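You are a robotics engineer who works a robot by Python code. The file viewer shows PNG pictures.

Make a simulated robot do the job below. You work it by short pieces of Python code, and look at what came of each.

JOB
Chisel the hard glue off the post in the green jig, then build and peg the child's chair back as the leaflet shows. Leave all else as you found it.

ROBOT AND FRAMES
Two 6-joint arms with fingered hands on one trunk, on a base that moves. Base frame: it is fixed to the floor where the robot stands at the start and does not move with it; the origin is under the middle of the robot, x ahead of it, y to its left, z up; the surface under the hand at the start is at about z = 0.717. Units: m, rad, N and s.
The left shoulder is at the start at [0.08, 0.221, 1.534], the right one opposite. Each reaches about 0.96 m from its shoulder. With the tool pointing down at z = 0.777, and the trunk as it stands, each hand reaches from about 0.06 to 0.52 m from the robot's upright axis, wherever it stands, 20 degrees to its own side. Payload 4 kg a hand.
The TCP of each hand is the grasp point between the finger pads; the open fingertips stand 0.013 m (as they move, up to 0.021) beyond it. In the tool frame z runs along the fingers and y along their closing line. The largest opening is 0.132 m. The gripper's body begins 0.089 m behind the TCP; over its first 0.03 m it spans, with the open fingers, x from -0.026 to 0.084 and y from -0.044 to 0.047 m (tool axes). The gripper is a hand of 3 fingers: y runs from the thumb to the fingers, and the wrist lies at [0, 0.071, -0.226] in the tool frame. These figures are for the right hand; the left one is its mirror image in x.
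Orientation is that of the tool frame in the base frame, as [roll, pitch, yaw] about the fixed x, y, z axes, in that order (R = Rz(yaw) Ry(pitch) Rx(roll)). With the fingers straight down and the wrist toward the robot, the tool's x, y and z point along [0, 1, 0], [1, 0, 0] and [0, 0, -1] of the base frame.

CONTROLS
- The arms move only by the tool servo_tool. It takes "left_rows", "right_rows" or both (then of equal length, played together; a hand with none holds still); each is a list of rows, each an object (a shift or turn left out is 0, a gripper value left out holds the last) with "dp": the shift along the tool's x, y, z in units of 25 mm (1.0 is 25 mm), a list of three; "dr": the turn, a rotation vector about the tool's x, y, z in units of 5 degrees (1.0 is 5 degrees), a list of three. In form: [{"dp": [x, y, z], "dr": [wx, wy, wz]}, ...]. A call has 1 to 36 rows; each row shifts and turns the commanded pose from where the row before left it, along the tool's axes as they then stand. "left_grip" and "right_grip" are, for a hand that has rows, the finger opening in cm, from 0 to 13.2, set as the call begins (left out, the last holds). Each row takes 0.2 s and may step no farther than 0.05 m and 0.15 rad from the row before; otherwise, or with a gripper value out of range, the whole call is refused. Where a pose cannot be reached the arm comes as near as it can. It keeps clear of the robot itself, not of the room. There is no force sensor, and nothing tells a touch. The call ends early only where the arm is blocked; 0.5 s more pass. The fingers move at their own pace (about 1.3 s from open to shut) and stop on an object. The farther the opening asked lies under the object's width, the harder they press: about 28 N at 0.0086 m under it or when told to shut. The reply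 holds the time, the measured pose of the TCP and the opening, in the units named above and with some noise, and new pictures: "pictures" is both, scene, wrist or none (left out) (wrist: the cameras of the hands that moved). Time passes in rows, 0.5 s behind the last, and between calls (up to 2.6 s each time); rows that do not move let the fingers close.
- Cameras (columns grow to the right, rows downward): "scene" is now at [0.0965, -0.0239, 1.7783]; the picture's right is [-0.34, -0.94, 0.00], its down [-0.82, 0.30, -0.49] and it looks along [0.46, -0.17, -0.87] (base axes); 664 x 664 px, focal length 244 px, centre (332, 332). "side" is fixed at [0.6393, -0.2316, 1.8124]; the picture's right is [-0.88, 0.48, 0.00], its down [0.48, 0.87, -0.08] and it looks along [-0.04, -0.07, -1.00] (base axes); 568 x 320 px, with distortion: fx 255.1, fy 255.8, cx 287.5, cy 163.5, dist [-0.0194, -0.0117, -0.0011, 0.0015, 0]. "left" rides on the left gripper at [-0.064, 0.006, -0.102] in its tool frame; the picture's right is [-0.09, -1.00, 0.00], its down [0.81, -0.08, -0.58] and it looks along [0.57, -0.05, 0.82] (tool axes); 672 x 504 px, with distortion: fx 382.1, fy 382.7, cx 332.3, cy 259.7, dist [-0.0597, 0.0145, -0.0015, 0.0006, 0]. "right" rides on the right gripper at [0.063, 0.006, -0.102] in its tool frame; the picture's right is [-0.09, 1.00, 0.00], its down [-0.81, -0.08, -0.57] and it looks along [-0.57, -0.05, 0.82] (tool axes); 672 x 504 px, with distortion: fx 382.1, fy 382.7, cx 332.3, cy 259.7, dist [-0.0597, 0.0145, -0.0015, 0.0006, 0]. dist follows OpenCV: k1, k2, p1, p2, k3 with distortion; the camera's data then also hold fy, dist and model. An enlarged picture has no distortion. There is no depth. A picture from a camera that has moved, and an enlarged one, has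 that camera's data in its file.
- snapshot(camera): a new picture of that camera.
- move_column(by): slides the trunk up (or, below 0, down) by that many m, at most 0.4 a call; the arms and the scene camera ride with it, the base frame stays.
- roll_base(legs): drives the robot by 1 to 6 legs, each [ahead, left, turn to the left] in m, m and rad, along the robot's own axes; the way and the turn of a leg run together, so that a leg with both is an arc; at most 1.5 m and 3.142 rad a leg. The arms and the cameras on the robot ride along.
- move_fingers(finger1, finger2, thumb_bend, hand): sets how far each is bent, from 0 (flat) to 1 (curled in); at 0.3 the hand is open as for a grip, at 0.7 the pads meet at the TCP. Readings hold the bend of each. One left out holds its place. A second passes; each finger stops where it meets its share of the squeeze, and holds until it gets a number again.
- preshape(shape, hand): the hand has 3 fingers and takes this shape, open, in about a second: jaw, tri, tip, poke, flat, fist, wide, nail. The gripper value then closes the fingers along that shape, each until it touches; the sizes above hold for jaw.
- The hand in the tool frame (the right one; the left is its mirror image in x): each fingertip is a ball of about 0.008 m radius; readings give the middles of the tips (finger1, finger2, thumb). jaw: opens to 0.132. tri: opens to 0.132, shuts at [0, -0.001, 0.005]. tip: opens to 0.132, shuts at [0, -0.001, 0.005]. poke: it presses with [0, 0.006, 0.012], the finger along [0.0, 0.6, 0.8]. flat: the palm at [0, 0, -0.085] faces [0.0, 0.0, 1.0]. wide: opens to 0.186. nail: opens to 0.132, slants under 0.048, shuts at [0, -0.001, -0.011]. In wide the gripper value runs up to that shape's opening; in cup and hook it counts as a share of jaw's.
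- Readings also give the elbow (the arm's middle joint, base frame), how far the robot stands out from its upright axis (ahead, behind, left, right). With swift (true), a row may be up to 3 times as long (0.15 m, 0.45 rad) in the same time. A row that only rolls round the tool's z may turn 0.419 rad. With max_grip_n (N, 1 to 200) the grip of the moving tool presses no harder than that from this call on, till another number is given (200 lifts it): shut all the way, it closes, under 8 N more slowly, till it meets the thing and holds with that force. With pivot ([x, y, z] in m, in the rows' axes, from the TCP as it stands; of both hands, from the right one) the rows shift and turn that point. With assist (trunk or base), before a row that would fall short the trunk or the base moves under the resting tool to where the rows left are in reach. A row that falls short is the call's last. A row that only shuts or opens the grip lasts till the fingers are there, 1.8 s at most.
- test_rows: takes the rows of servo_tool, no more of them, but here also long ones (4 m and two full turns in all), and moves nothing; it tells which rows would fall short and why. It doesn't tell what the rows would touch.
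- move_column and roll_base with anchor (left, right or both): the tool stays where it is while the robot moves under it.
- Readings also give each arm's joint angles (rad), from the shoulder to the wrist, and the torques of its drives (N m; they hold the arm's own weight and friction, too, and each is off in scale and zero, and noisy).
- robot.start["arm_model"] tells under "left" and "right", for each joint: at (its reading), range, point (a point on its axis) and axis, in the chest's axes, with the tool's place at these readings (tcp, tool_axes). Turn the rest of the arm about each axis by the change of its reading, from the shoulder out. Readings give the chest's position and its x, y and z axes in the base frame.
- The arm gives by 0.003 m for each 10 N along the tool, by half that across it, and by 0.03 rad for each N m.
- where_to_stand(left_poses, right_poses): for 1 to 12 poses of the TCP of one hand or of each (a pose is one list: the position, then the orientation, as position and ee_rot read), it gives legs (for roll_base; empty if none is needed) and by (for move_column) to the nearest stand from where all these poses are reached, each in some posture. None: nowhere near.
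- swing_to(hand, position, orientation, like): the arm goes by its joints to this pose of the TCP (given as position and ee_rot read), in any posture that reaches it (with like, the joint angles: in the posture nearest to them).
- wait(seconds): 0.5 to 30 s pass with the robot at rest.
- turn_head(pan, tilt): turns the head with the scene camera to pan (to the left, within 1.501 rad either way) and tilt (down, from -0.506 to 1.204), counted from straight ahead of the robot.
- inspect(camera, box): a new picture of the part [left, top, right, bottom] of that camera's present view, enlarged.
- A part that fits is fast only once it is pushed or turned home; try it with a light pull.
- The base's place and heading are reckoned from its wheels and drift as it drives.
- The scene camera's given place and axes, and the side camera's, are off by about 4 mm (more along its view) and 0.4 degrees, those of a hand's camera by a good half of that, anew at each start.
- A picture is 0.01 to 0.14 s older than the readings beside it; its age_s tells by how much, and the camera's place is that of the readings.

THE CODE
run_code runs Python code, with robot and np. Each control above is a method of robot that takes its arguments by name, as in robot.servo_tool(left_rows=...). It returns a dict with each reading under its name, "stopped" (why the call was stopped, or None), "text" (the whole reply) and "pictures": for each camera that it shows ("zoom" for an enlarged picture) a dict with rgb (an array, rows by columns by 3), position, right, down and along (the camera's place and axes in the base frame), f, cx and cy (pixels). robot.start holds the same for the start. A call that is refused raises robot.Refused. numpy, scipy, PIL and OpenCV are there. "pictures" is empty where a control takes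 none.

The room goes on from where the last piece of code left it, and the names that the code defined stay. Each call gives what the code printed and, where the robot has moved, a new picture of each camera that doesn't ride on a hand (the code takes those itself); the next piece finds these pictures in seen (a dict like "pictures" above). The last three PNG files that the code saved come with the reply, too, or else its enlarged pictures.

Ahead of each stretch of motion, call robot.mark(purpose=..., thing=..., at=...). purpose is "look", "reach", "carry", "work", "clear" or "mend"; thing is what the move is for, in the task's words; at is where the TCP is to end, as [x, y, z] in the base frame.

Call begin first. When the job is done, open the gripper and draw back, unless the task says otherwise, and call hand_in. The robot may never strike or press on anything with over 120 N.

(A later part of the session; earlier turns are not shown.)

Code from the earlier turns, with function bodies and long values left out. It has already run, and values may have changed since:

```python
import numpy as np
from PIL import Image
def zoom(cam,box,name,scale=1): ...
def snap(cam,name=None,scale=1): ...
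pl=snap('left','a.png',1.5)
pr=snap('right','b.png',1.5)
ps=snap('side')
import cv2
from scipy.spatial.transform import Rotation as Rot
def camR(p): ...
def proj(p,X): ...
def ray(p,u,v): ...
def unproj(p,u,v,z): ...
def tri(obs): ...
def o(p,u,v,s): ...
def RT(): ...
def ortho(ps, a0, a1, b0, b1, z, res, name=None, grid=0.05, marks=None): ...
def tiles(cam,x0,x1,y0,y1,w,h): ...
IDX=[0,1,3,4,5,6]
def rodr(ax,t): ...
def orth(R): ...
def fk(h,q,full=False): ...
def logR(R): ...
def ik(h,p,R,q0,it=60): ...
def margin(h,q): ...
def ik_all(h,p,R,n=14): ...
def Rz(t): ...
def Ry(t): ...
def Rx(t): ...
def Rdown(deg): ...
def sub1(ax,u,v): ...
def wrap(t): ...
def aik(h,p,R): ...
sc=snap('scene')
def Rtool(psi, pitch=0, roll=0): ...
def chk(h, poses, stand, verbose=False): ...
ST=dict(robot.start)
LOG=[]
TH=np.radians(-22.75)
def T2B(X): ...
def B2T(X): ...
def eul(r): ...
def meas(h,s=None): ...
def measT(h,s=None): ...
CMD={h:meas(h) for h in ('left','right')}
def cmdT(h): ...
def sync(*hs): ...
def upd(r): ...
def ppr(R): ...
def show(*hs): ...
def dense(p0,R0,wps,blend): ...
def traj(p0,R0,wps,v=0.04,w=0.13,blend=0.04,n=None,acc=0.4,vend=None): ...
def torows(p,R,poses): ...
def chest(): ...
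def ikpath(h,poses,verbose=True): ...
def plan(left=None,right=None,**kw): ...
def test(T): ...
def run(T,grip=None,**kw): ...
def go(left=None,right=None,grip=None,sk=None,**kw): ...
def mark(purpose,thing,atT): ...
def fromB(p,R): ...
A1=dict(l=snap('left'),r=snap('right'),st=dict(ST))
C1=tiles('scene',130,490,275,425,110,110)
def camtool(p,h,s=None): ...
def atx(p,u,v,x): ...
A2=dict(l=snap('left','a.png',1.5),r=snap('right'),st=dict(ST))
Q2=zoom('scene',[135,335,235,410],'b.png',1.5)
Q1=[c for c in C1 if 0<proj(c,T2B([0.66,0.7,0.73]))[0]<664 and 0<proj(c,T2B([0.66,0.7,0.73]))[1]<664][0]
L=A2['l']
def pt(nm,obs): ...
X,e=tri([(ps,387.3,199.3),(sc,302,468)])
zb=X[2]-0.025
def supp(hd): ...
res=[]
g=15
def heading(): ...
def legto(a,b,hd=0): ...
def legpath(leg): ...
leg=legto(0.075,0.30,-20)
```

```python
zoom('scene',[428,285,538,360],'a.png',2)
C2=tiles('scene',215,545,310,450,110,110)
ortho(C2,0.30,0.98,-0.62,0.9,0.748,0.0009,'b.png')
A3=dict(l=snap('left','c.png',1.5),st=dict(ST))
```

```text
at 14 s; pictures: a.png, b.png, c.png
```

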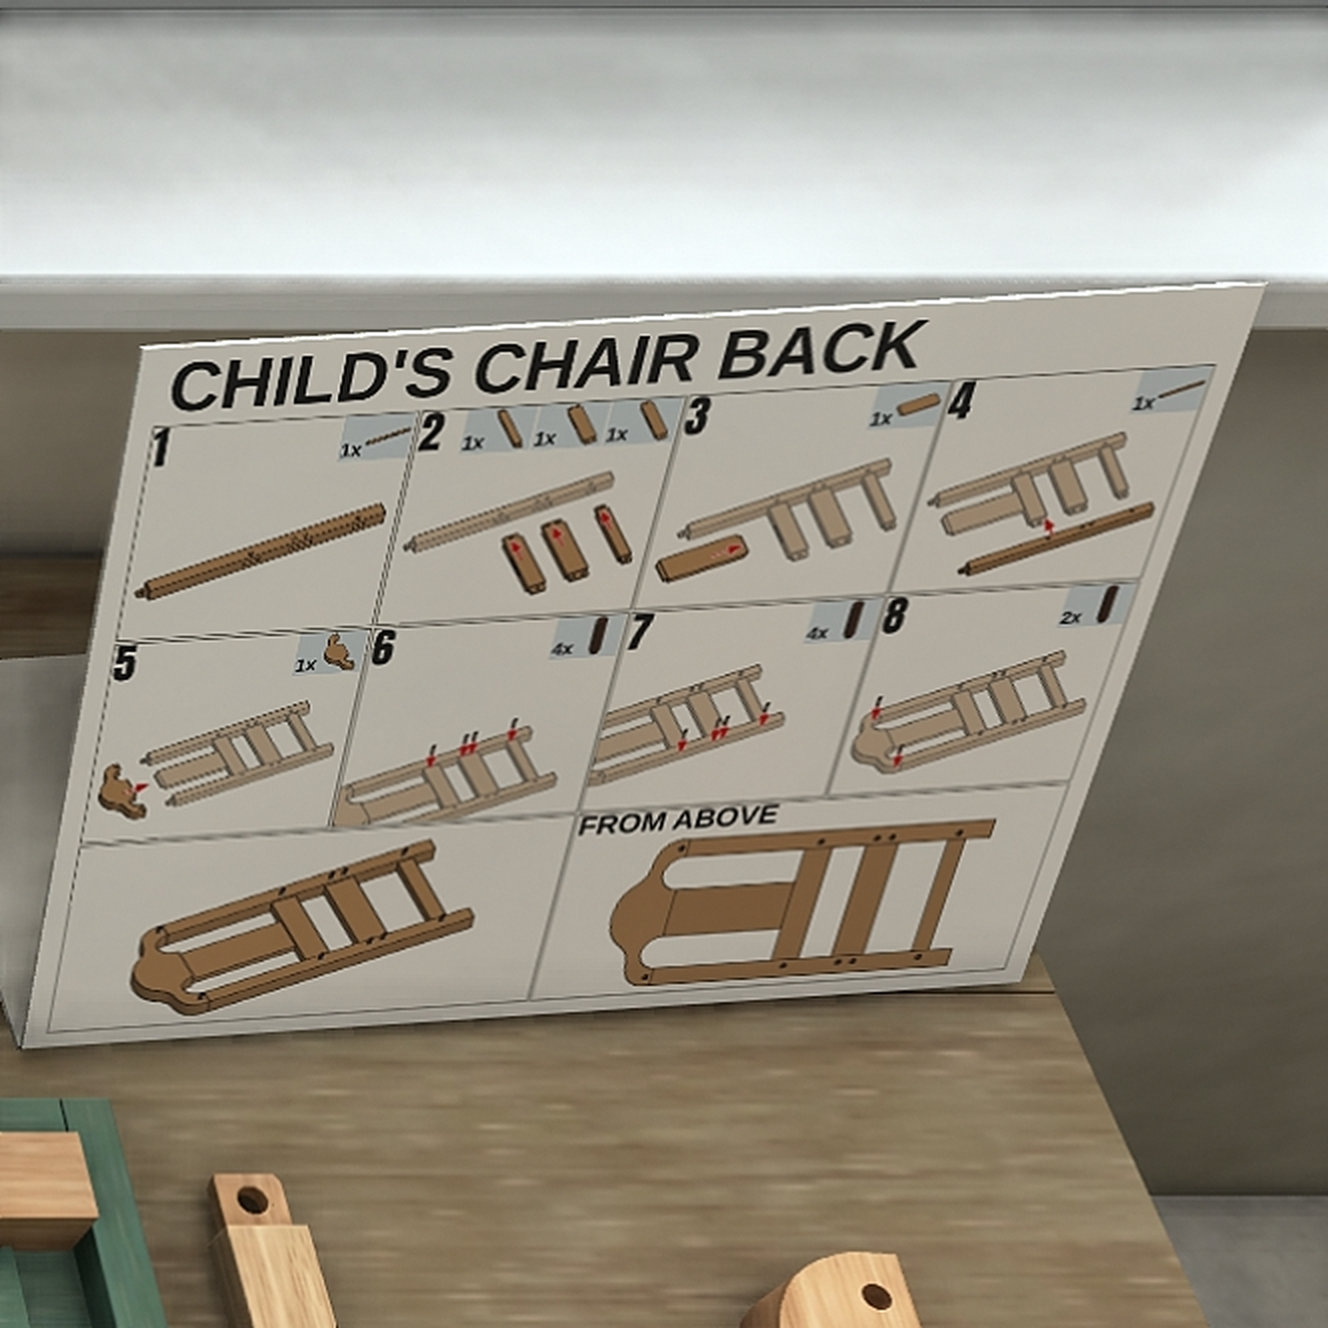

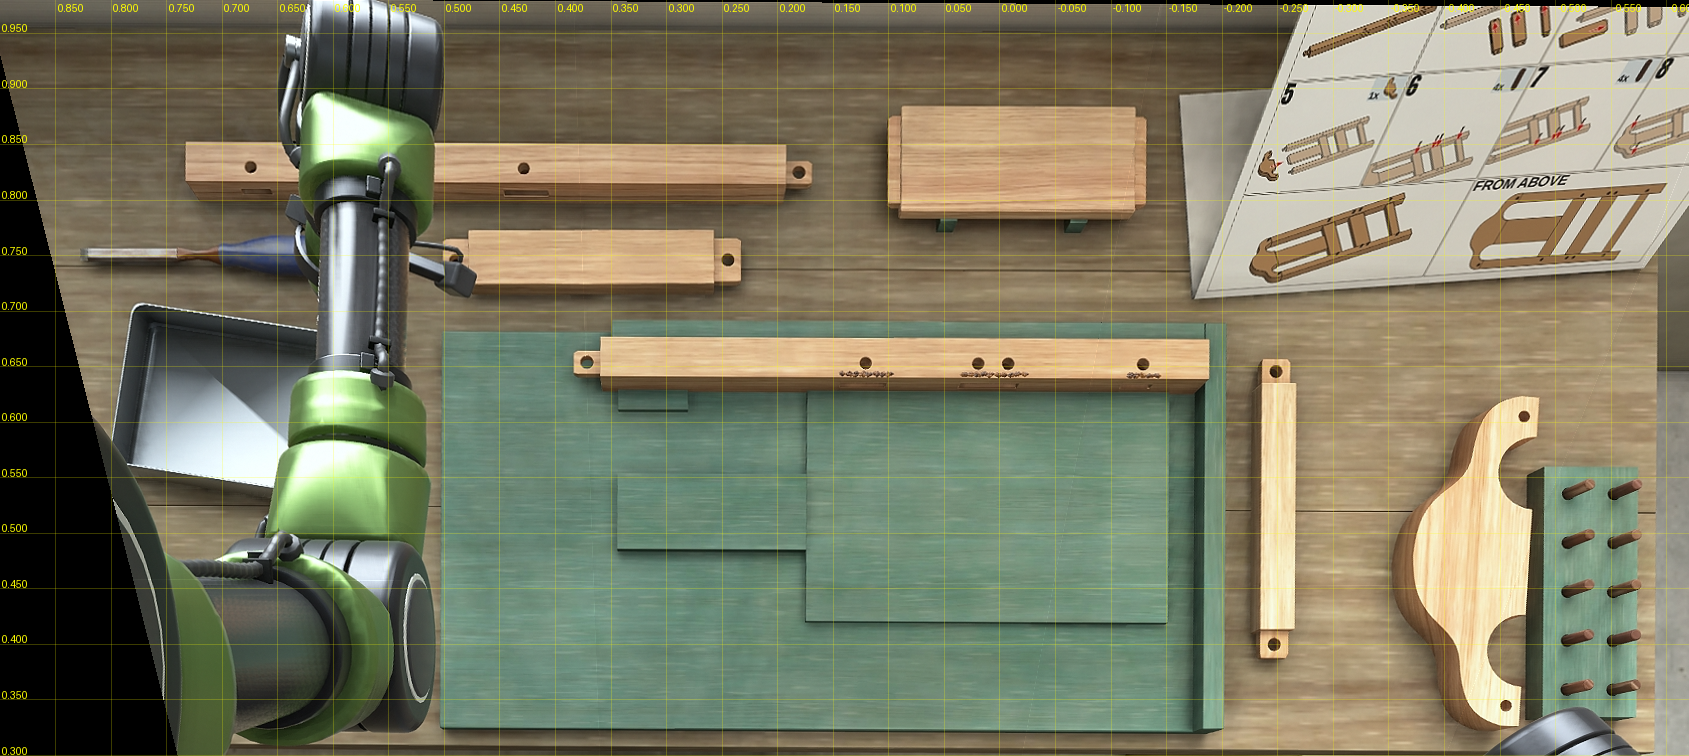

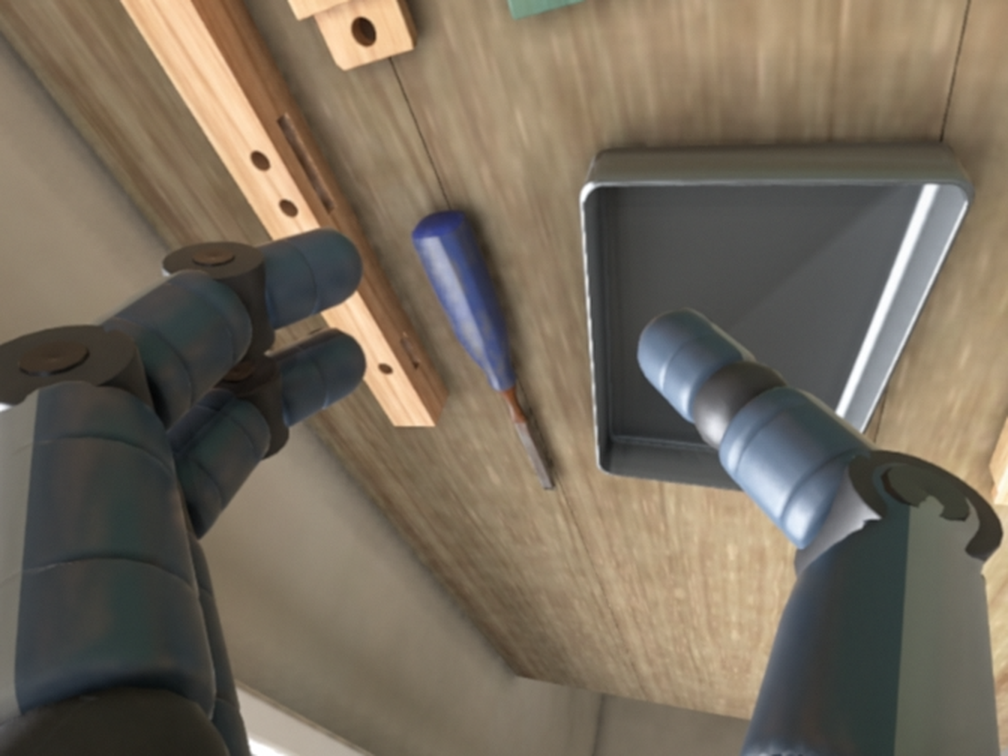

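```python
A3['z']=zoom('left',[220,130,420,340],'c.png',1.5)
def fuse(h,w=0.5):
    p,R=meas(h); pc,Rc=CMD[h]; CMD[h]=(pc+w*(p-pc),Rot.from_rotvec(w*logR(R@Rc.T)).as_matrix()@Rc)
fuse('left'); fuse('right')
T=plan(left=[((0.752,0.655,0.955),Rtool(0,15,-18))]); test(T)
mark('reach','chisel',[0.763,0.655,0.72])
run(T,grip={'left':5.4}); show('left')
A4=dict(l=snap('left'),st=dict(ST),cmd=CMD['left'])
r=upd(robot.move_column(by=-0.178)); show(); 
A5=dict(l=snap('left','a.png',1.5),st=dict(ST))
```

```text
left 6 rows; margins [1.3  1.3  1.14 2.47 0.08 2.68] elbow min 1.18 jump 0.07 end [ 0.56  0.43  1.18 -0.34 -1.93 -0.23]
  test: every row is in reach
left fingertips at the last pose, as now bent (base frame): [[0.975, 0.287, 0.959], [0.984, 0.308, 0.965], [0.915, 0.331, 0.94]]
left T [0.7526 0.655  0.9547] [  0.13  14.9  -17.91] w 0.0539 dev mm [ 0.6 -0.  -0.3] deg [-0.1   0.09  0.15] q [ 0.57  0.43  1.18 -0.34 -1.93 -0.23]
 t 15.8 chestT [0.0786 0.3028 1.5331] hd -19.99
left T [0.7528 0.6551 0.7787] [  0.07  15.07 -17.91] w 0.0539 dev mm [   0.8    0.1 -176.3] deg [0.07 0.09 0.1 ] q [ 0.56  0.43  1.18 -0.34 -1.93 -0.23]
right T [ 0.1972 -0.2312  0.7934] [69.57 -0.11  0.03] w 0.0592 dev mm [   0.9    0.  -177. ] deg [-0.06  0.02 -0.  ] q [ 0.66 -0.28  2.06 -0.55 -1.34 -2.22]
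 t 18.6 chestT [0.078  0.3039 1.3572] hd -19.99
at 19 s; pictures: scene, side, c.png, a.png
```

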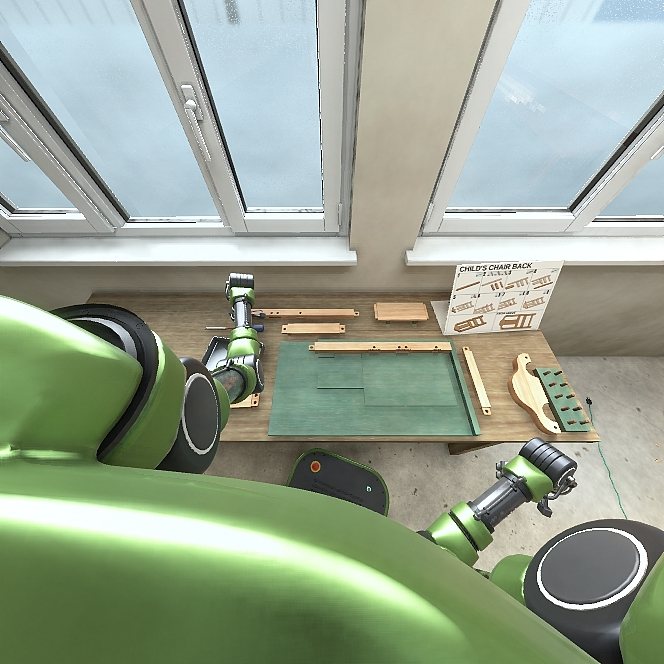

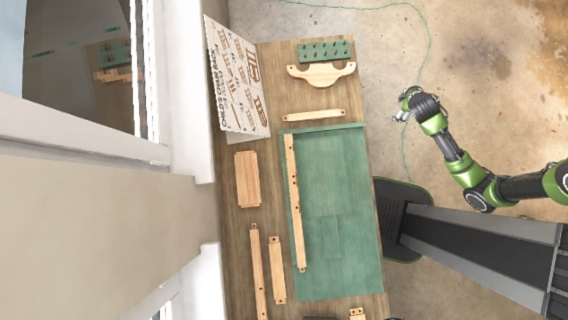

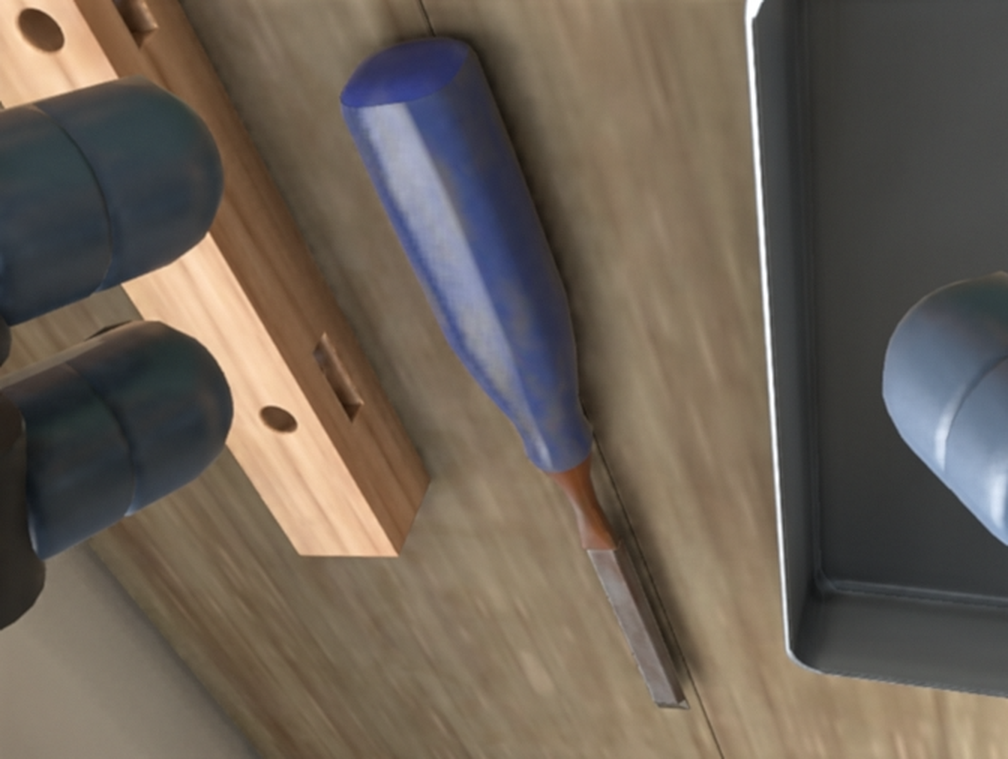

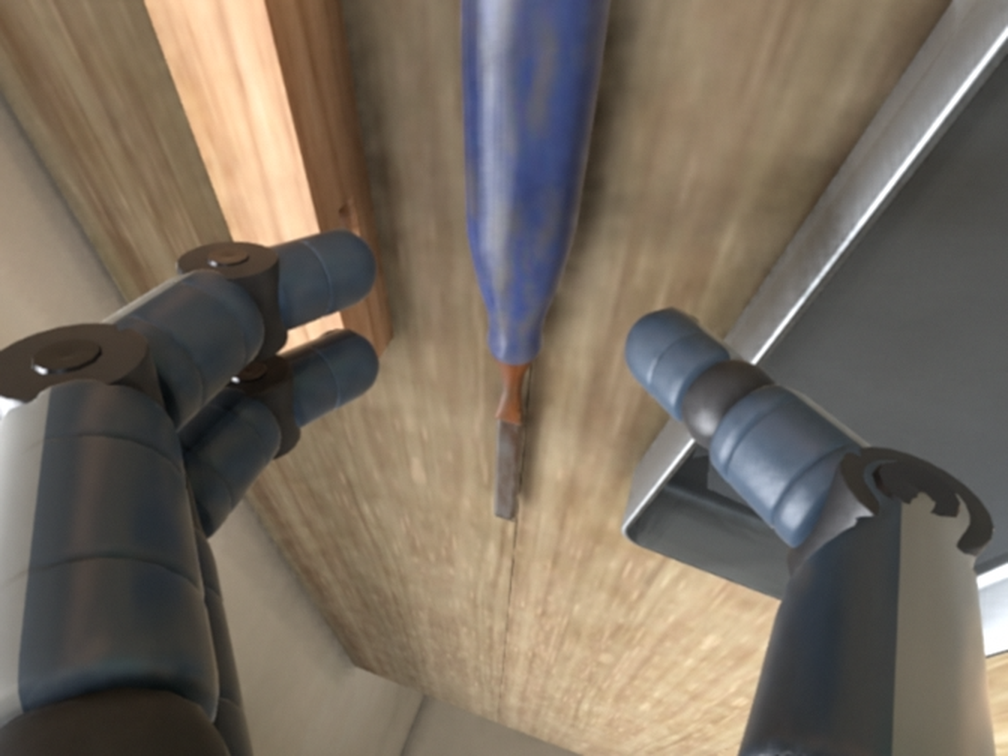

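```python
for h in CMD: CMD[h]=(CMD[h][0]+[0,0,-0.177],CMD[h][1])
A5['z']=zoom('left',[270,220,410,360],'a.png',1.5)
Image.fromarray(A4['l']['rgb']).resize((1008,756),Image.LANCZOS).save('b.png')
def sweep(pa,pb,box,zs,res=0.0005):
    out=[]
    for z in zs:
        A=cv2.cvtColor(ortho(pa,*box,z,res,grid=0),cv2.COLOR_RGB2GRAY).astype(np.float32); B=cv2.cvtColor(ortho(pb,*box,z,res,grid=0),cv2.COLOR_RGB2GRAY).astype(np.float32)
        f=lambda X:cv2.GaussianBlur(X,(0,0),1.2)-cv2.GaussianBlur(X,(0,0),6)
        A,B=f(A),f(B); out.append((A*B).sum()/np.sqrt((A*A).sum()*(B*B).sum()))
    return np.array(out)
zs=np.arange(0.69,0.72,0.001)
for pa,pb in ((A3['l'],A5['l']),(A4['l'],A5['l']),(A3['l'],A4['l'])):
    c=sweep(pa,pb,(0.715,0.745,0.66,0.76),zs); print(zs[c.argmax()],c.max())
    c=sweep(pa,pb,(0.78,0.81,0.66,0.74),zs); print(zs[c.argmax()],c.max())
```

```text
0.695 0.47723714
0.709 0.48666915
0.72 0.071724646
0.715 0.651055
0.701 0.94236034
0.696 0.3156901
at 19 s; pictures: a.png, b.png
```

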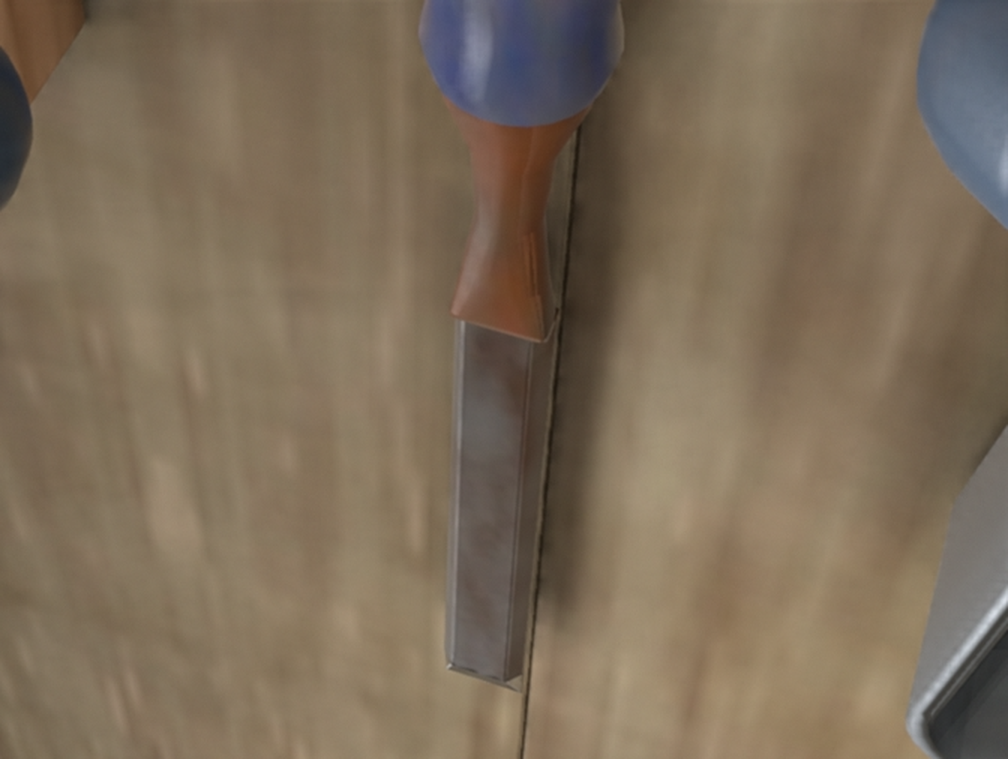

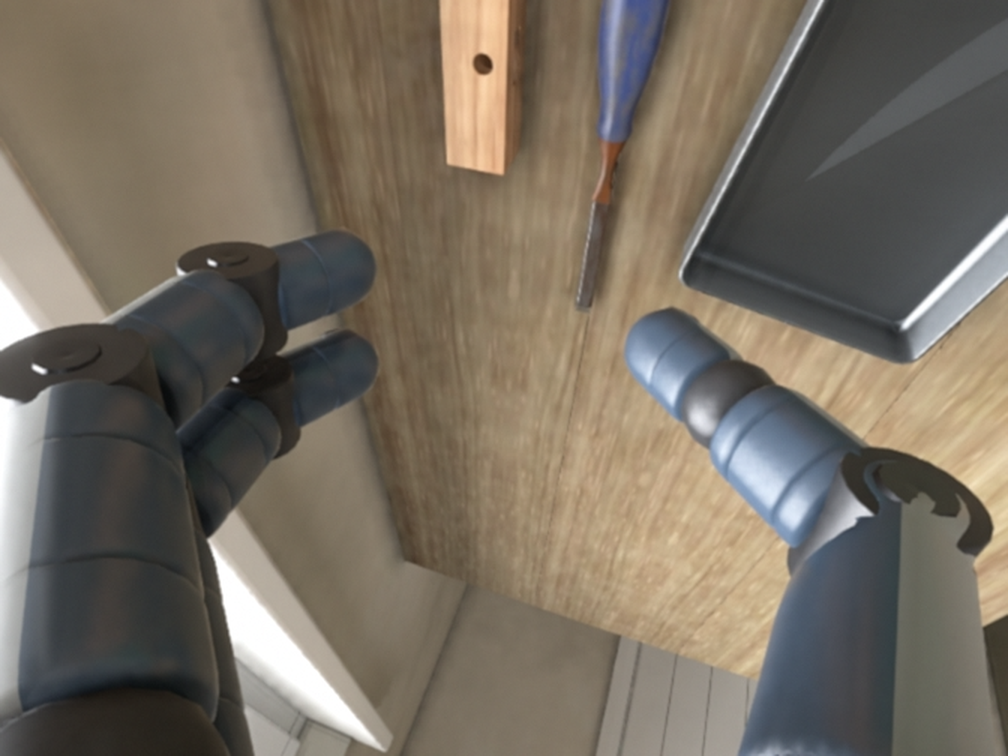

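```python
a3=A3['z']; a4=A4['l']; a5=A5['l']; a5z=A5['z']
tipR=pt('tip near corner',[o(a3,688,708,1.5),o(a4,589,310,1.5),o(a5z,521,692,1.5)])
pt('tip near corner 35',[o(a3,688,708,1.5),o(a5z,521,692,1.5)])
pt('sh far',[o(a3,585,548,1.5),o(a5z,453,316,1.5),o(a4,593,200,1.5)])
pt('sh near',[o(a3,616,548,1.5),o(a5z,543,341,1.5),o(a4,607,204,1.5)])
pt('post2 near top corner',[o(a3,398,556,1.5),o(a4,503,175,1.5)])
pt('post2 far top corner',[o(a3,301,555,1.5),o(a4,447,164,1.5)])
pt('post2 near bottom corner',[o(a3,430,482,1.5),o(a5,393,337,1.5)])
pt('post2 hole',[o(a3,278,419,1.5),o(a4,483,64,1.5)])
pt('tin FL',[o(a3,795,660,1.5),o(a4,682,277,1.5),o(a5,625,534,1.5)])
# handle's axis from the silhouettes (planes)
def plane(p,uv1,uv2,s):
    d1=ray(*o(p,*uv1,s)); d2=ray(*o(p,*uv2,s)); n=np.cross(d1,d2); n/=np.linalg.norm(n); return RT().T@n,B2T(p['position'])
PL=[plane(a5,(462,20),(466,150),1.5),plane(a5,(608,20),(590,150),1.5),plane(a3,(345,112),(440,325),1.5),plane(a3,(480,62),(565,290),1.5)]
A_=[];b_=[]
for n,c in PL:
    if n@(np.array([0.763,0.65,0.717])-c)<0: n=-n
    A_.append([n[0],n[2],-1]); b_.append(n@c-n[1]*0.65)
print(np.linalg.lstsq(np.array(A_),np.array(b_),rcond=None)[:2])
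for nm,bx in (('a.png',[200,135,270,205]),('b.png',[195,205,265,275]),('c.png',[400,190,470,260])): A5[nm]=zoom('left',bx,nm,1)
```

```text
tip near corner [0.7627 0.8479 0.7134] [array([-2.5, -1.1]), array([-0.1,  0.8]), array([5.4, 0.2])]
tip near corner 35 [0.7648 0.857  0.7086] [array([-0.4,  0.8]), array([ 1.4, -1.5])]
sh far [0.7725 0.7582 0.7158] [array([-2.6, -0.7]), array([12.2,  2.6]), array([-1.2,  0.2])]
sh near [0.7629 0.7601 0.7143] [array([-2. , -0.6]), array([6.4, 0.4]), array([-0.4,  0.5])]
post2 near top corner [0.8247 0.7431 0.7318] [array([-0.3, -0.2]), array([0.1, 0.1])]
post2 far top corner [0.8608 0.7431 0.7313] [array([-0.9, -0.5]), array([0.4, 0.4])]
post2 near bottom corner [0.841  0.7654 0.68  ] [array([ 0.1, -0.4]), array([-0.1,  0.3])]
post2 hole [0.8368 0.6821 0.7322] [array([-0.6, -0.3]), array([0.2, 0.3])]
tin FL [0.709  0.7864 0.7352] [array([-1.2, -0.7]), array([-1.6,  0.2]), array([2.9, 0.6])]
(array([0.7702, 0.7046, 0.0174]), array([0.]))
at 19 s; pictures: a.png, b.png, c.png
```

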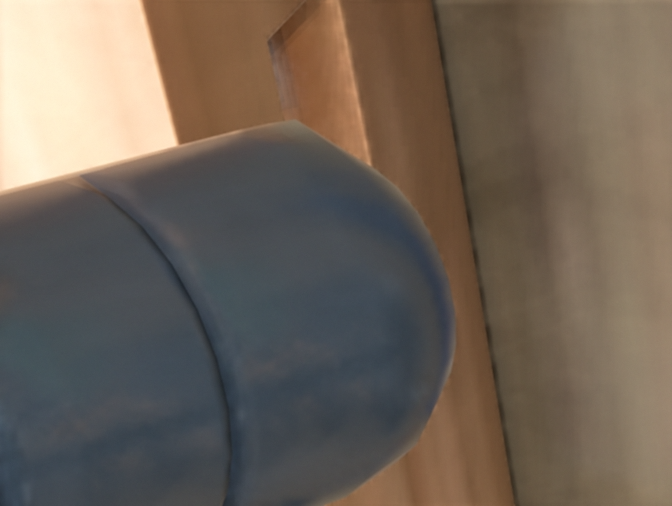

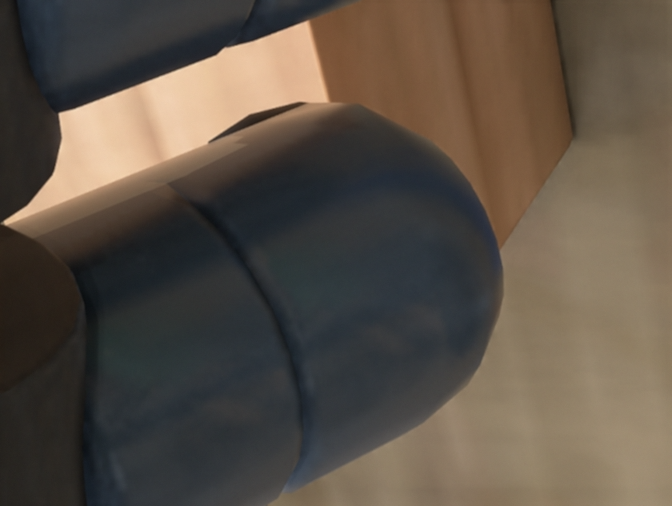

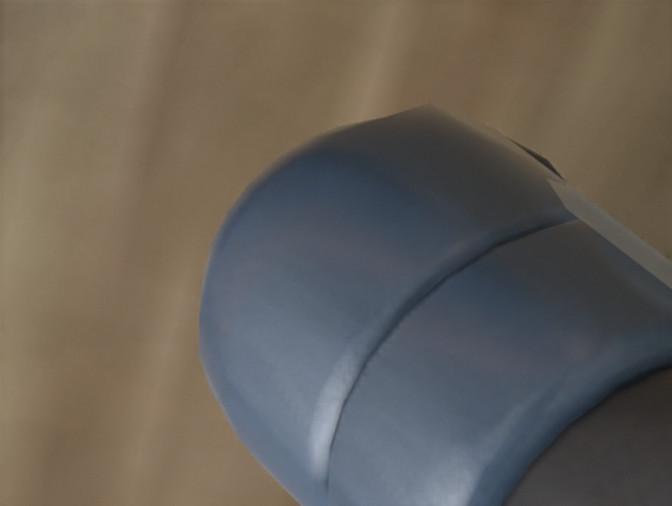

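```python
def ballfit(p,pts):
    D=np.array([ray(p,u,v) for u,v in pts]); c=np.linalg.lstsq(D,np.ones(len(D)),rcond=None)[0]
    n=np.linalg.norm(c); return c/n,np.arccos(1/n)
tips=np.array(A5['st']['left_fingertips']); print(tips)
B={0:('a.png',[(300,122),(372,168),(410,205),(440,265),(455,320),(445,380),(415,447),(350,495)]),
   1:('b.png',[(345,102),(400,125),(460,172),(490,220),(503,275),(490,330),(468,383),(410,428)]),
   2:('c.png',[(428,105),(340,128),(280,160),(222,225),(200,310),(208,375),(240,440)])}
for i,(nm,pts) in B.items():
    c=camtool(A5[nm],'left',A5['st']); d,al=ballfit(c,pts); v=tips[i]-c['position']; t=v@d
    print(i,'cam',c['position'],'radius',t*np.sin(al),'seen - model',c['position']+t*d-tips[i])
for A in (dict(l=pl,st=robot.start),A1,A2,A3,A4,A5):
    c=camtool(A['l'],'left',A['st']); print(c['position'],c['along'],c['right'],A['l']['age_s'])
```

```text
[[-0.0118  0.0344  0.0053]
 [ 0.0124  0.0348  0.0057]
 [-0.0003 -0.036   0.0047]]
0 cam [-0.0643  0.0067 -0.1011] radius 0.008345799126955902 seen - model [-0.0037  0.0011  0.0014]
1 cam [-0.0643  0.0067 -0.1011] radius 0.008229163089360518 seen - model [-0.0039  0.0009  0.0024]
2 cam [-0.0643  0.0067 -0.1011] radius 0.009520752035866114 seen - model [-0.003  -0.0005  0.0015]
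[-0.0636  0.0052 -0.1007] [ 0.5741 -0.0529  0.8171] [-0.0943 -0.9955  0.0019] 0.042
[-0.0629  0.0052 -0.1024] [ 0.573  -0.0542  0.8178] [-0.094  -0.9955  0.0001] 0.048
[-0.0637  0.0054 -0.1035] [ 0.5717 -0.0535  0.8187] [-0.0922 -0.9958 -0.0008] 0.02
[-0.0634  0.004  -0.1015] [ 0.571  -0.0547  0.8192] [-0.0945 -0.9955 -0.0005] 0.019
[-0.0625  0.0064 -0.1038] [ 0.5721 -0.0523  0.8185] [-0.0922 -0.9957  0.0007] 0.042
[-0.0643  0.0067 -0.1011] [ 0.5704 -0.0529  0.8196] [-0.0949 -0.9955  0.0018] 0.022
at 19 s; pictures: none, as the robot has not moved
```

```python
for A in (A4,A5): print(A['l']['position'],A['l']['along'],A['l']['right'],A['st']['left_position'],A['st']['left_ee_rot'],A['st']['chest position'])
print(A5['z']['position'],snap('left')['position'])
print(sc['position'],C1[0]['position'],C2[0]['position'],snap('scene')['position'])
print(seen['scene']['position'], seen['scene']['along'],C2[0]['along'])
# FK from joint readings against the TCP readings
for s in [robot.start]+LOG:
    pc,Rc=np.array(s['chest position']),orth(np.array(s['chest axes']).T)
    p,R=fk('left',np.array(s['left_joint angles'])[IDX]); pm,Rm=meas('left',s)
    print(np.round((pc+Rc@p-pm)*1e3,1),np.round(np.degrees(logR(Rc@R@Rm.T)),2),s['chest position'],s['robot x, y, heading'])
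```

```text
[0.8903 0.2433 1.036 ] [ 0.4776  0.6213 -0.6211] [-0.8783  0.3549 -0.3203] [0.9473, 0.313, 0.9547] [2.829, -0.26, 1.176] [0.1896, 0.2488, 1.5331]
[0.891  0.2417 0.8569] [ 0.4783  0.6214 -0.6205] [-0.878   0.3543 -0.322 ] [0.9476, 0.313, 0.7787] [2.829, -0.263, 1.175] [0.1895, 0.2501, 1.3572]
[0.891  0.2417 0.8569] [0.891  0.2417 0.8569]
[ 0.0965 -0.0239  1.7783] [ 0.0951 -0.0226  1.7784] [0.2753 0.2008 1.7824] [0.2757 0.2014 1.6058]
[0.2757 0.2014 1.6058] [ 0.4963 -0.2108 -0.8421] [ 0.4966 -0.2107 -0.842 ]
[-1.2  1.   1.6] [ 0.04 -0.23  0.1 ] [0.004, -0.0004, 1.5339] [0.0019, 0.0009, 0.002]
[-1.  -0.1 -0.4] [-0.13 -0.12  0.05] [0.0027, -0.0008, 1.5324] [0.0019, 0.0009, 0.002]
[-1.4 -1.4  1.1] [-0.15 -0.11  0.01] [0.1447, 0.0646, 1.534] [0.1417, 0.0652, -0.191]
[-2.   0.5 -0.1] [-0.14 -0.07  0.04] [0.188, 0.2503, 1.5322] [0.1879, 0.2532, -0.746]
[-0.9  2.4  0.6] [-0.19 -0.02  0.03] [0.1887, 0.2484, 1.534] [0.1879, 0.2531, -0.746]
[-0.6  1.5  0.5] [-0.1   0.06 -0.05] [0.1896, 0.2488, 1.5331] [0.1879, 0.2531, -0.746]
[-0.6  1.5  0.8] [-0.28  0.01 -0.15] [0.1895, 0.2501, 1.3572] [0.1879, 0.2531, -0.746]
at 19 s; pictures: none, as the robot has not moved
```

```python
CT={'left':[],'right':[]}
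def addct(p,h,s):
    c=camtool(p,h,s); CT[h].append((c['position'],camR(c)))
for A in (dict(l=pl,r=pr,st=robot.start),A1,A2,A3,A4,A5):
    addct(A['l'],'left',A['st'])
    if 'r' in A: addct(A['r'],'right',A['st'])
def nomcam(h): return np.mean([c[0] for c in CT[h]],0),orth(np.mean([c[1] for c in CT[h]],0))
HE={'left':[nomcam('left')[0]+[0.0036,0.0004,0.0006],nomcam('left')[1]],'right':list(nomcam('right'))}
print(HE)
def avgpose(Ps,w):
    w=np.array(w,float)/np.sum(w); return sum(wi*p[0] for wi,p in zip(w,Ps)),orth(sum(wi*p[1] for wi,p in zip(w,Ps)))
def tcp_from_cam(p,h):
    t,R=nomcam(h); Rt=camR(p)@R.T; return p['position']-Rt@t,Rt
def recam(p,h,pose):
    q=dict(p); t,R=HE[h]; Rc=pose[1]@R; q['position']=pose[0]+pose[1]@t; q['right'],q['down'],q['along']=Rc.T; q['hand']=h; q['tcp']=pose; return q
def est(A,h='left',extra=[]):
    return avgpose([meas(h,A['st']),tcp_from_cam(A[h[0]],h)]+extra,[1,1]+[1.5]*len(extra))
e3=est(A3,extra=[meas('left',LOG[2])]); e4=est(A4,extra=[A4['cmd']]); e5=est(A5,extra=[(e4[0]+[0,0,-0.1772],e4[1])])
for e in (e3,e4,e5): print(B2T(e[0]),ppr(RT().T@e[1]))
a3=recam(A3['z'],'left',e3); a3f=recam(A3['l'],'left',e3); a4=recam(A4['l'],'left',e4); a5=recam(A5['l'],'left',e5); a5z=recam(A5['z'],'left',e5)
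tipR=pt('tip near corner',[o(a3,688,708,1.5),o(a4,589,310,1.5),o(a5z,521,692,1.5)])
pt('sh far',[o(a3,585,548,1.5),o(a5z,453,316,1.5),o(a4,593,200,1.5)])
pt('sh near',[o(a3,616,548,1.5),o(a5z,543,341,1.5),o(a4,607,204,1.5)])
pt('post2 near top corner',[o(a3,398,556,1.5),o(a4,503,175,1.5)])
pt('post2 near bottom corner',[o(a3,430,482,1.5),o(a5,393,337,1.5)])
pt('tin FL',[o(a3,795,660,1.5),o(a4,682,277,1.5),o(a5,625,534,1.5)])
PL=[plane(a5,(462,20),(466,150),1.5),plane(a5,(608,20),(590,150),1.5),plane(a3,(345,112),(440,325),1.5),plane(a3,(480,62),(565,290),1.5)]
A_=[];b_=[]
for n,c in PL:
    if n@(np.array([0.763,0.65,0.717])-c)<0: n=-n
    A_.append([n[0],n[2],-1]); b_.append(n@c-n[1]*0.65)
print(np.linalg.lstsq(np.array(A_),np.array(b_),rcond=None)[:2])
for z in (0.701,0.713,0.716):
    print(z,[B2T(unproj(*o(a5,u,v,1.5),z)) for u,v in ((462,20),(608,20),(466,150),(590,150),(513,590))])
print([B2T(unproj(*o(a,u,v,1.5),0.701)) for a,u,v in ((a3,716,740),(a3,424,10),(a4,570,400),(a5z,523,750))])
```

```text
{'left': [array([-0.0598,  0.0059, -0.1016]), array([[-0.0937,  0.8148,  0.5721],
       [-0.9956, -0.077 , -0.0534],
       [ 0.0005, -0.5745,  0.8185]])], 'right': [array([ 0.0627,  0.0062, -0.1024]), array([[-0.0937, -0.8143, -0.5728],
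       [ 0.9956, -0.0769, -0.0536],
       [-0.0004, -0.5753,  0.818 ]])]}
[0.6608 0.5349 0.8858] [-20.3167  15.1117 -13.9996]
[0.7525 0.6551 0.9554] [  0.0492  14.9481 -17.9459]
[0.7531 0.6549 0.7782] [  0.0723  14.9814 -17.9529]
tip near corner [0.7621 0.8463 0.7178] [array([-1.1, -0.9]), array([0.1, 0.4]), array([1.2, 0.4])]
sh far [0.7717 0.758  0.7203] [array([-0.8, -0.2]), array([6.6, 2. ]), array([-0.9, -0.2])]
sh near [0.7622 0.7598 0.7189] [array([-0.3, -0. ]), array([ 1.1, -0.1]), array([-0.1,  0.1])]
post2 near top corner [0.8236 0.7433 0.736 ] [array([0.7, 0.4]), array([-0.3, -0.3])]
post2 near bottom corner [0.8293 0.7505 0.6982] [array([ 0.1, -0.6]), array([-0.2,  0.4])]
tin FL [0.7094 0.7856 0.7394] [array([ 0.1, -0.4]), array([-1.4, -0.2]), array([1.8, 0.7])]
(array([0.7671, 0.7143, 0.0166]), array([0.]))
0.701 [array([0.7903, 0.6201, 0.701 ]), array([0.7522, 0.6161, 0.701 ]), array([0.7902, 0.6558, 0.701 ]), array([0.7524, 0.6492, 0.701 ]), array([0.7644, 0.983 , 0.701 ])]
0.713 [array([0.7855, 0.6164, 0.713 ]), array([0.7503, 0.6127, 0.713 ]), array([0.7854, 0.6493, 0.713 ]), array([0.7505, 0.6433, 0.713 ]), array([0.7615, 0.9516, 0.713 ])]
0.716 [array([0.7843, 0.6155, 0.716 ]), array([0.7498, 0.6118, 0.716 ]), array([0.7842, 0.6477, 0.716 ]), array([0.75  , 0.6418, 0.716 ]), array([0.7608, 0.9437, 0.716 ])]
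[array([0.7659, 0.8939, 0.701 ]), array([0.763 , 0.5902, 0.701 ]), array([0.7672, 0.968 , 0.701 ]), array([0.7655, 0.8995, 0.701 ])]
at 19 s; pictures: none, as the robot has not moved
```

```python
CMD['left']=e5
for roll in (-6,-8):
    Rg=Rtool(0,13,roll); pg=np.array([0.7663,0.650,0.7168])-Rg[:,2]*0.005
    T=plan(left=[(pg+[0,0,0.025],Rtool(0,13,roll-3)),(pg,Rg)],v=0.02,blend=0.012); test(T)
```

```text
unreachable at [0.7658 0.6489 0.7216]
  test: every row is in reach
left fingertips at the last pose, as now bent (base frame): [[0.985, 0.278, 0.718], [0.994, 0.3, 0.723], [0.925, 0.317, 0.714]]
   left 5 rows; margins [1.31 1.42 0.42 2.53 0.08 2.79] elbow min 0.46 jump 0.21 end [ 0.55  0.75  0.46 -0.3  -1.73 -0.09]
  test: every row is in reach
left fingertips at the last pose, as now bent (base frame): [[0.985, 0.278, 0.719], [0.994, 0.299, 0.725], [0.925, 0.318, 0.713]]
at 19 s; pictures: scene, side
```

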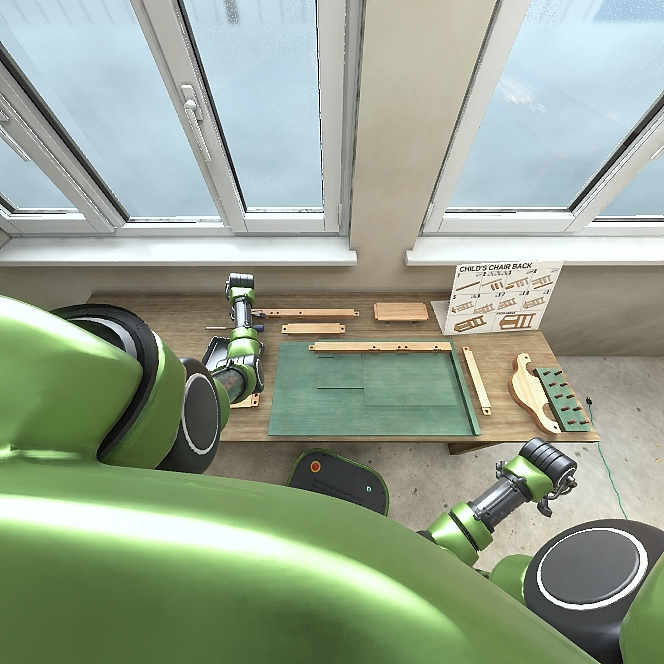

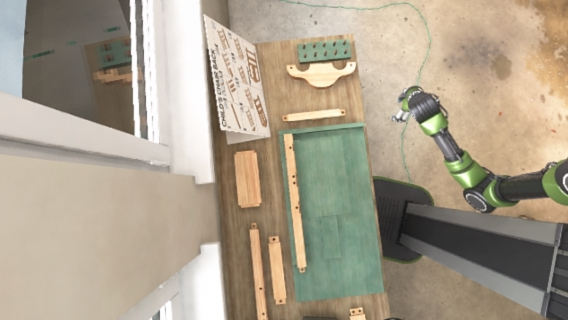

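```python
Rg=Rtool(0,14,-8); pg=np.array([0.7663,0.650,0.7170])-Rg[:,2]*0.005
mark('reach','chisel',pg)
r=go(left=[(pg+[0,0,0.025],Rtool(0,14,-11)),(pg,Rg)],v=0.02,blend=0.012,grip={'left':4.7}); show('left')
A6=dict(l=snap('left','a.png',1.5),st=dict(ST),cmd=CMD['left'])
zoom('scene',[195,285,295,360],'b.png',1.3);
```

```text
left T [0.766  0.6505 0.7249] [ 0.24 14.21 -8.11] w 0.047 dev mm [0.4 1.7 3.1] deg [ 0.21 -0.11  0.22] q [ 0.55  0.73  0.49 -0.31 -1.74 -0.09]
 t 20.1 chestT [0.0776 0.3024 1.3572] hd -19.99
at 20 s; pictures: scene, side, a.png, b.png
```

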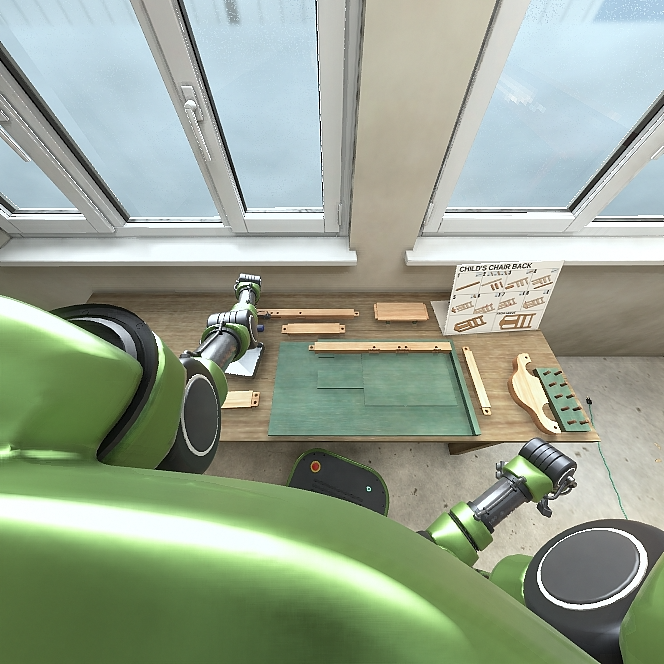

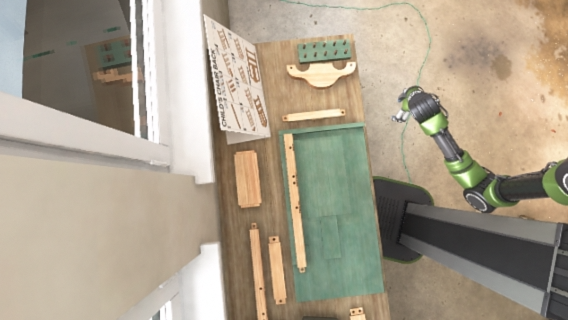

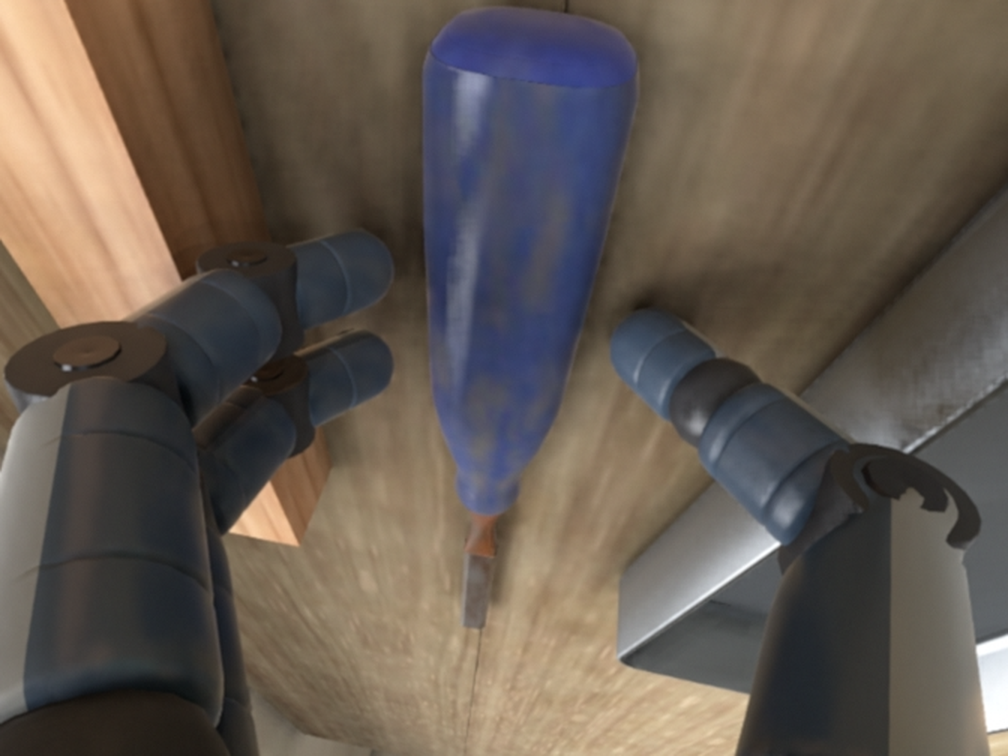

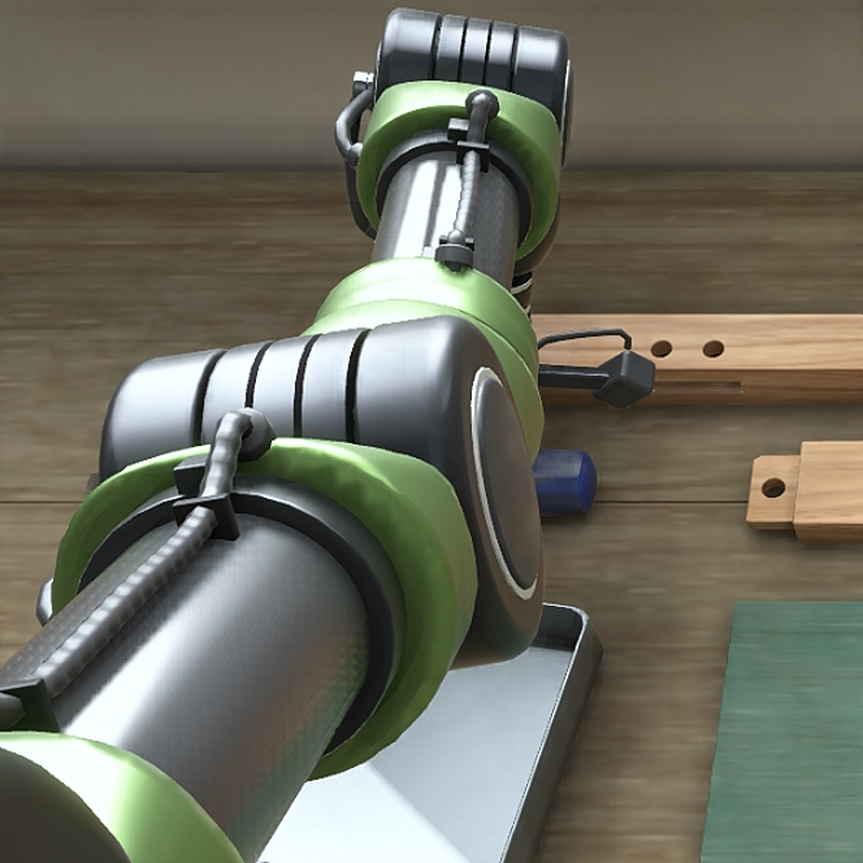

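```python
def look(h,name=None,scale=1.5,free=True):
    p=snap(h,name,scale); addct(p,h,ST)
    m1=meas(h); m2=tcp_from_cam(p,h); m=avgpose([m1,m2],[1,1])
    dev=(B2T(m[0])-cmdT(h)[0])*1e3; dr=np.degrees(RT().T@logR(m[1]@CMD[h][1].T))
    print(' ',h,'avg dev mm',np.round(dev,1),'deg',np.round(dr,2),'tq',np.array(ST[h+'_joint torques'])[IDX])
    pose=avgpose([m,CMD[h]],[1,1]) if free else m
    POSE[h]=pose
    return recam(p,h,pose)
POSE={}
def zoomh(h,box,name=None,scale=1.5):
    p=robot.inspect(camera=h,box=[int(x) for x in box])['pictures']['zoom']
    if name: Image.fromarray(p['rgb']).resize((int(p['rgb'].shape[1]*scale),int(p['rgb'].shape[0]*scale)),Image.LANCZOS).save(name)
    return recam(p,h,POSE[h])
def grip(h,cm,n=1,**kw):
    return upd(robot.servo_tool(**{h+'_rows':[{'dp':[0,0,0]}]*n,h+'_grip':cm},**kw))
a6=look('left',free=False); a6z=zoomh('left',[280,330,360,430],'b.png')
r=grip('left',0.0); show('left'); print(ST['left_fingertips'])
a7=look('left','a.png',free=False); a7z=zoomh('left',[280,330,360,430],'c.png')
```

```text
left avg dev mm [0.5 0.9 2.8] deg [ 0.23 -0.05  0.25] tq [-1.93 13.28  6.28  0.36  0.06 -0.08]
left T [0.7667 0.6492 0.723 ] [ 0.07 14.04 -8.11] w 0.0274 dev mm [1.1 0.4 1.2] deg [ 0.04 -0.11  0.05] q [ 0.55  0.73  0.5  -0.31 -1.74 -0.09]
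 t 21.9 chestT [0.077  0.3039 1.3566] hd -19.99
[[-0.0123, 0.0195, 0.0056], [0.0119, 0.0189, 0.0045], [-0.0005, -0.0224, 0.0023]]
  left avg dev mm [ 1.1 -0.4  0.7] deg [ 0.05 -0.09  0.08] tq [-0.43 14.09  7.4  -0.1  -0.17  0.07]
at 22 s; pictures: scene, side, b.png, a.png, c.png
```

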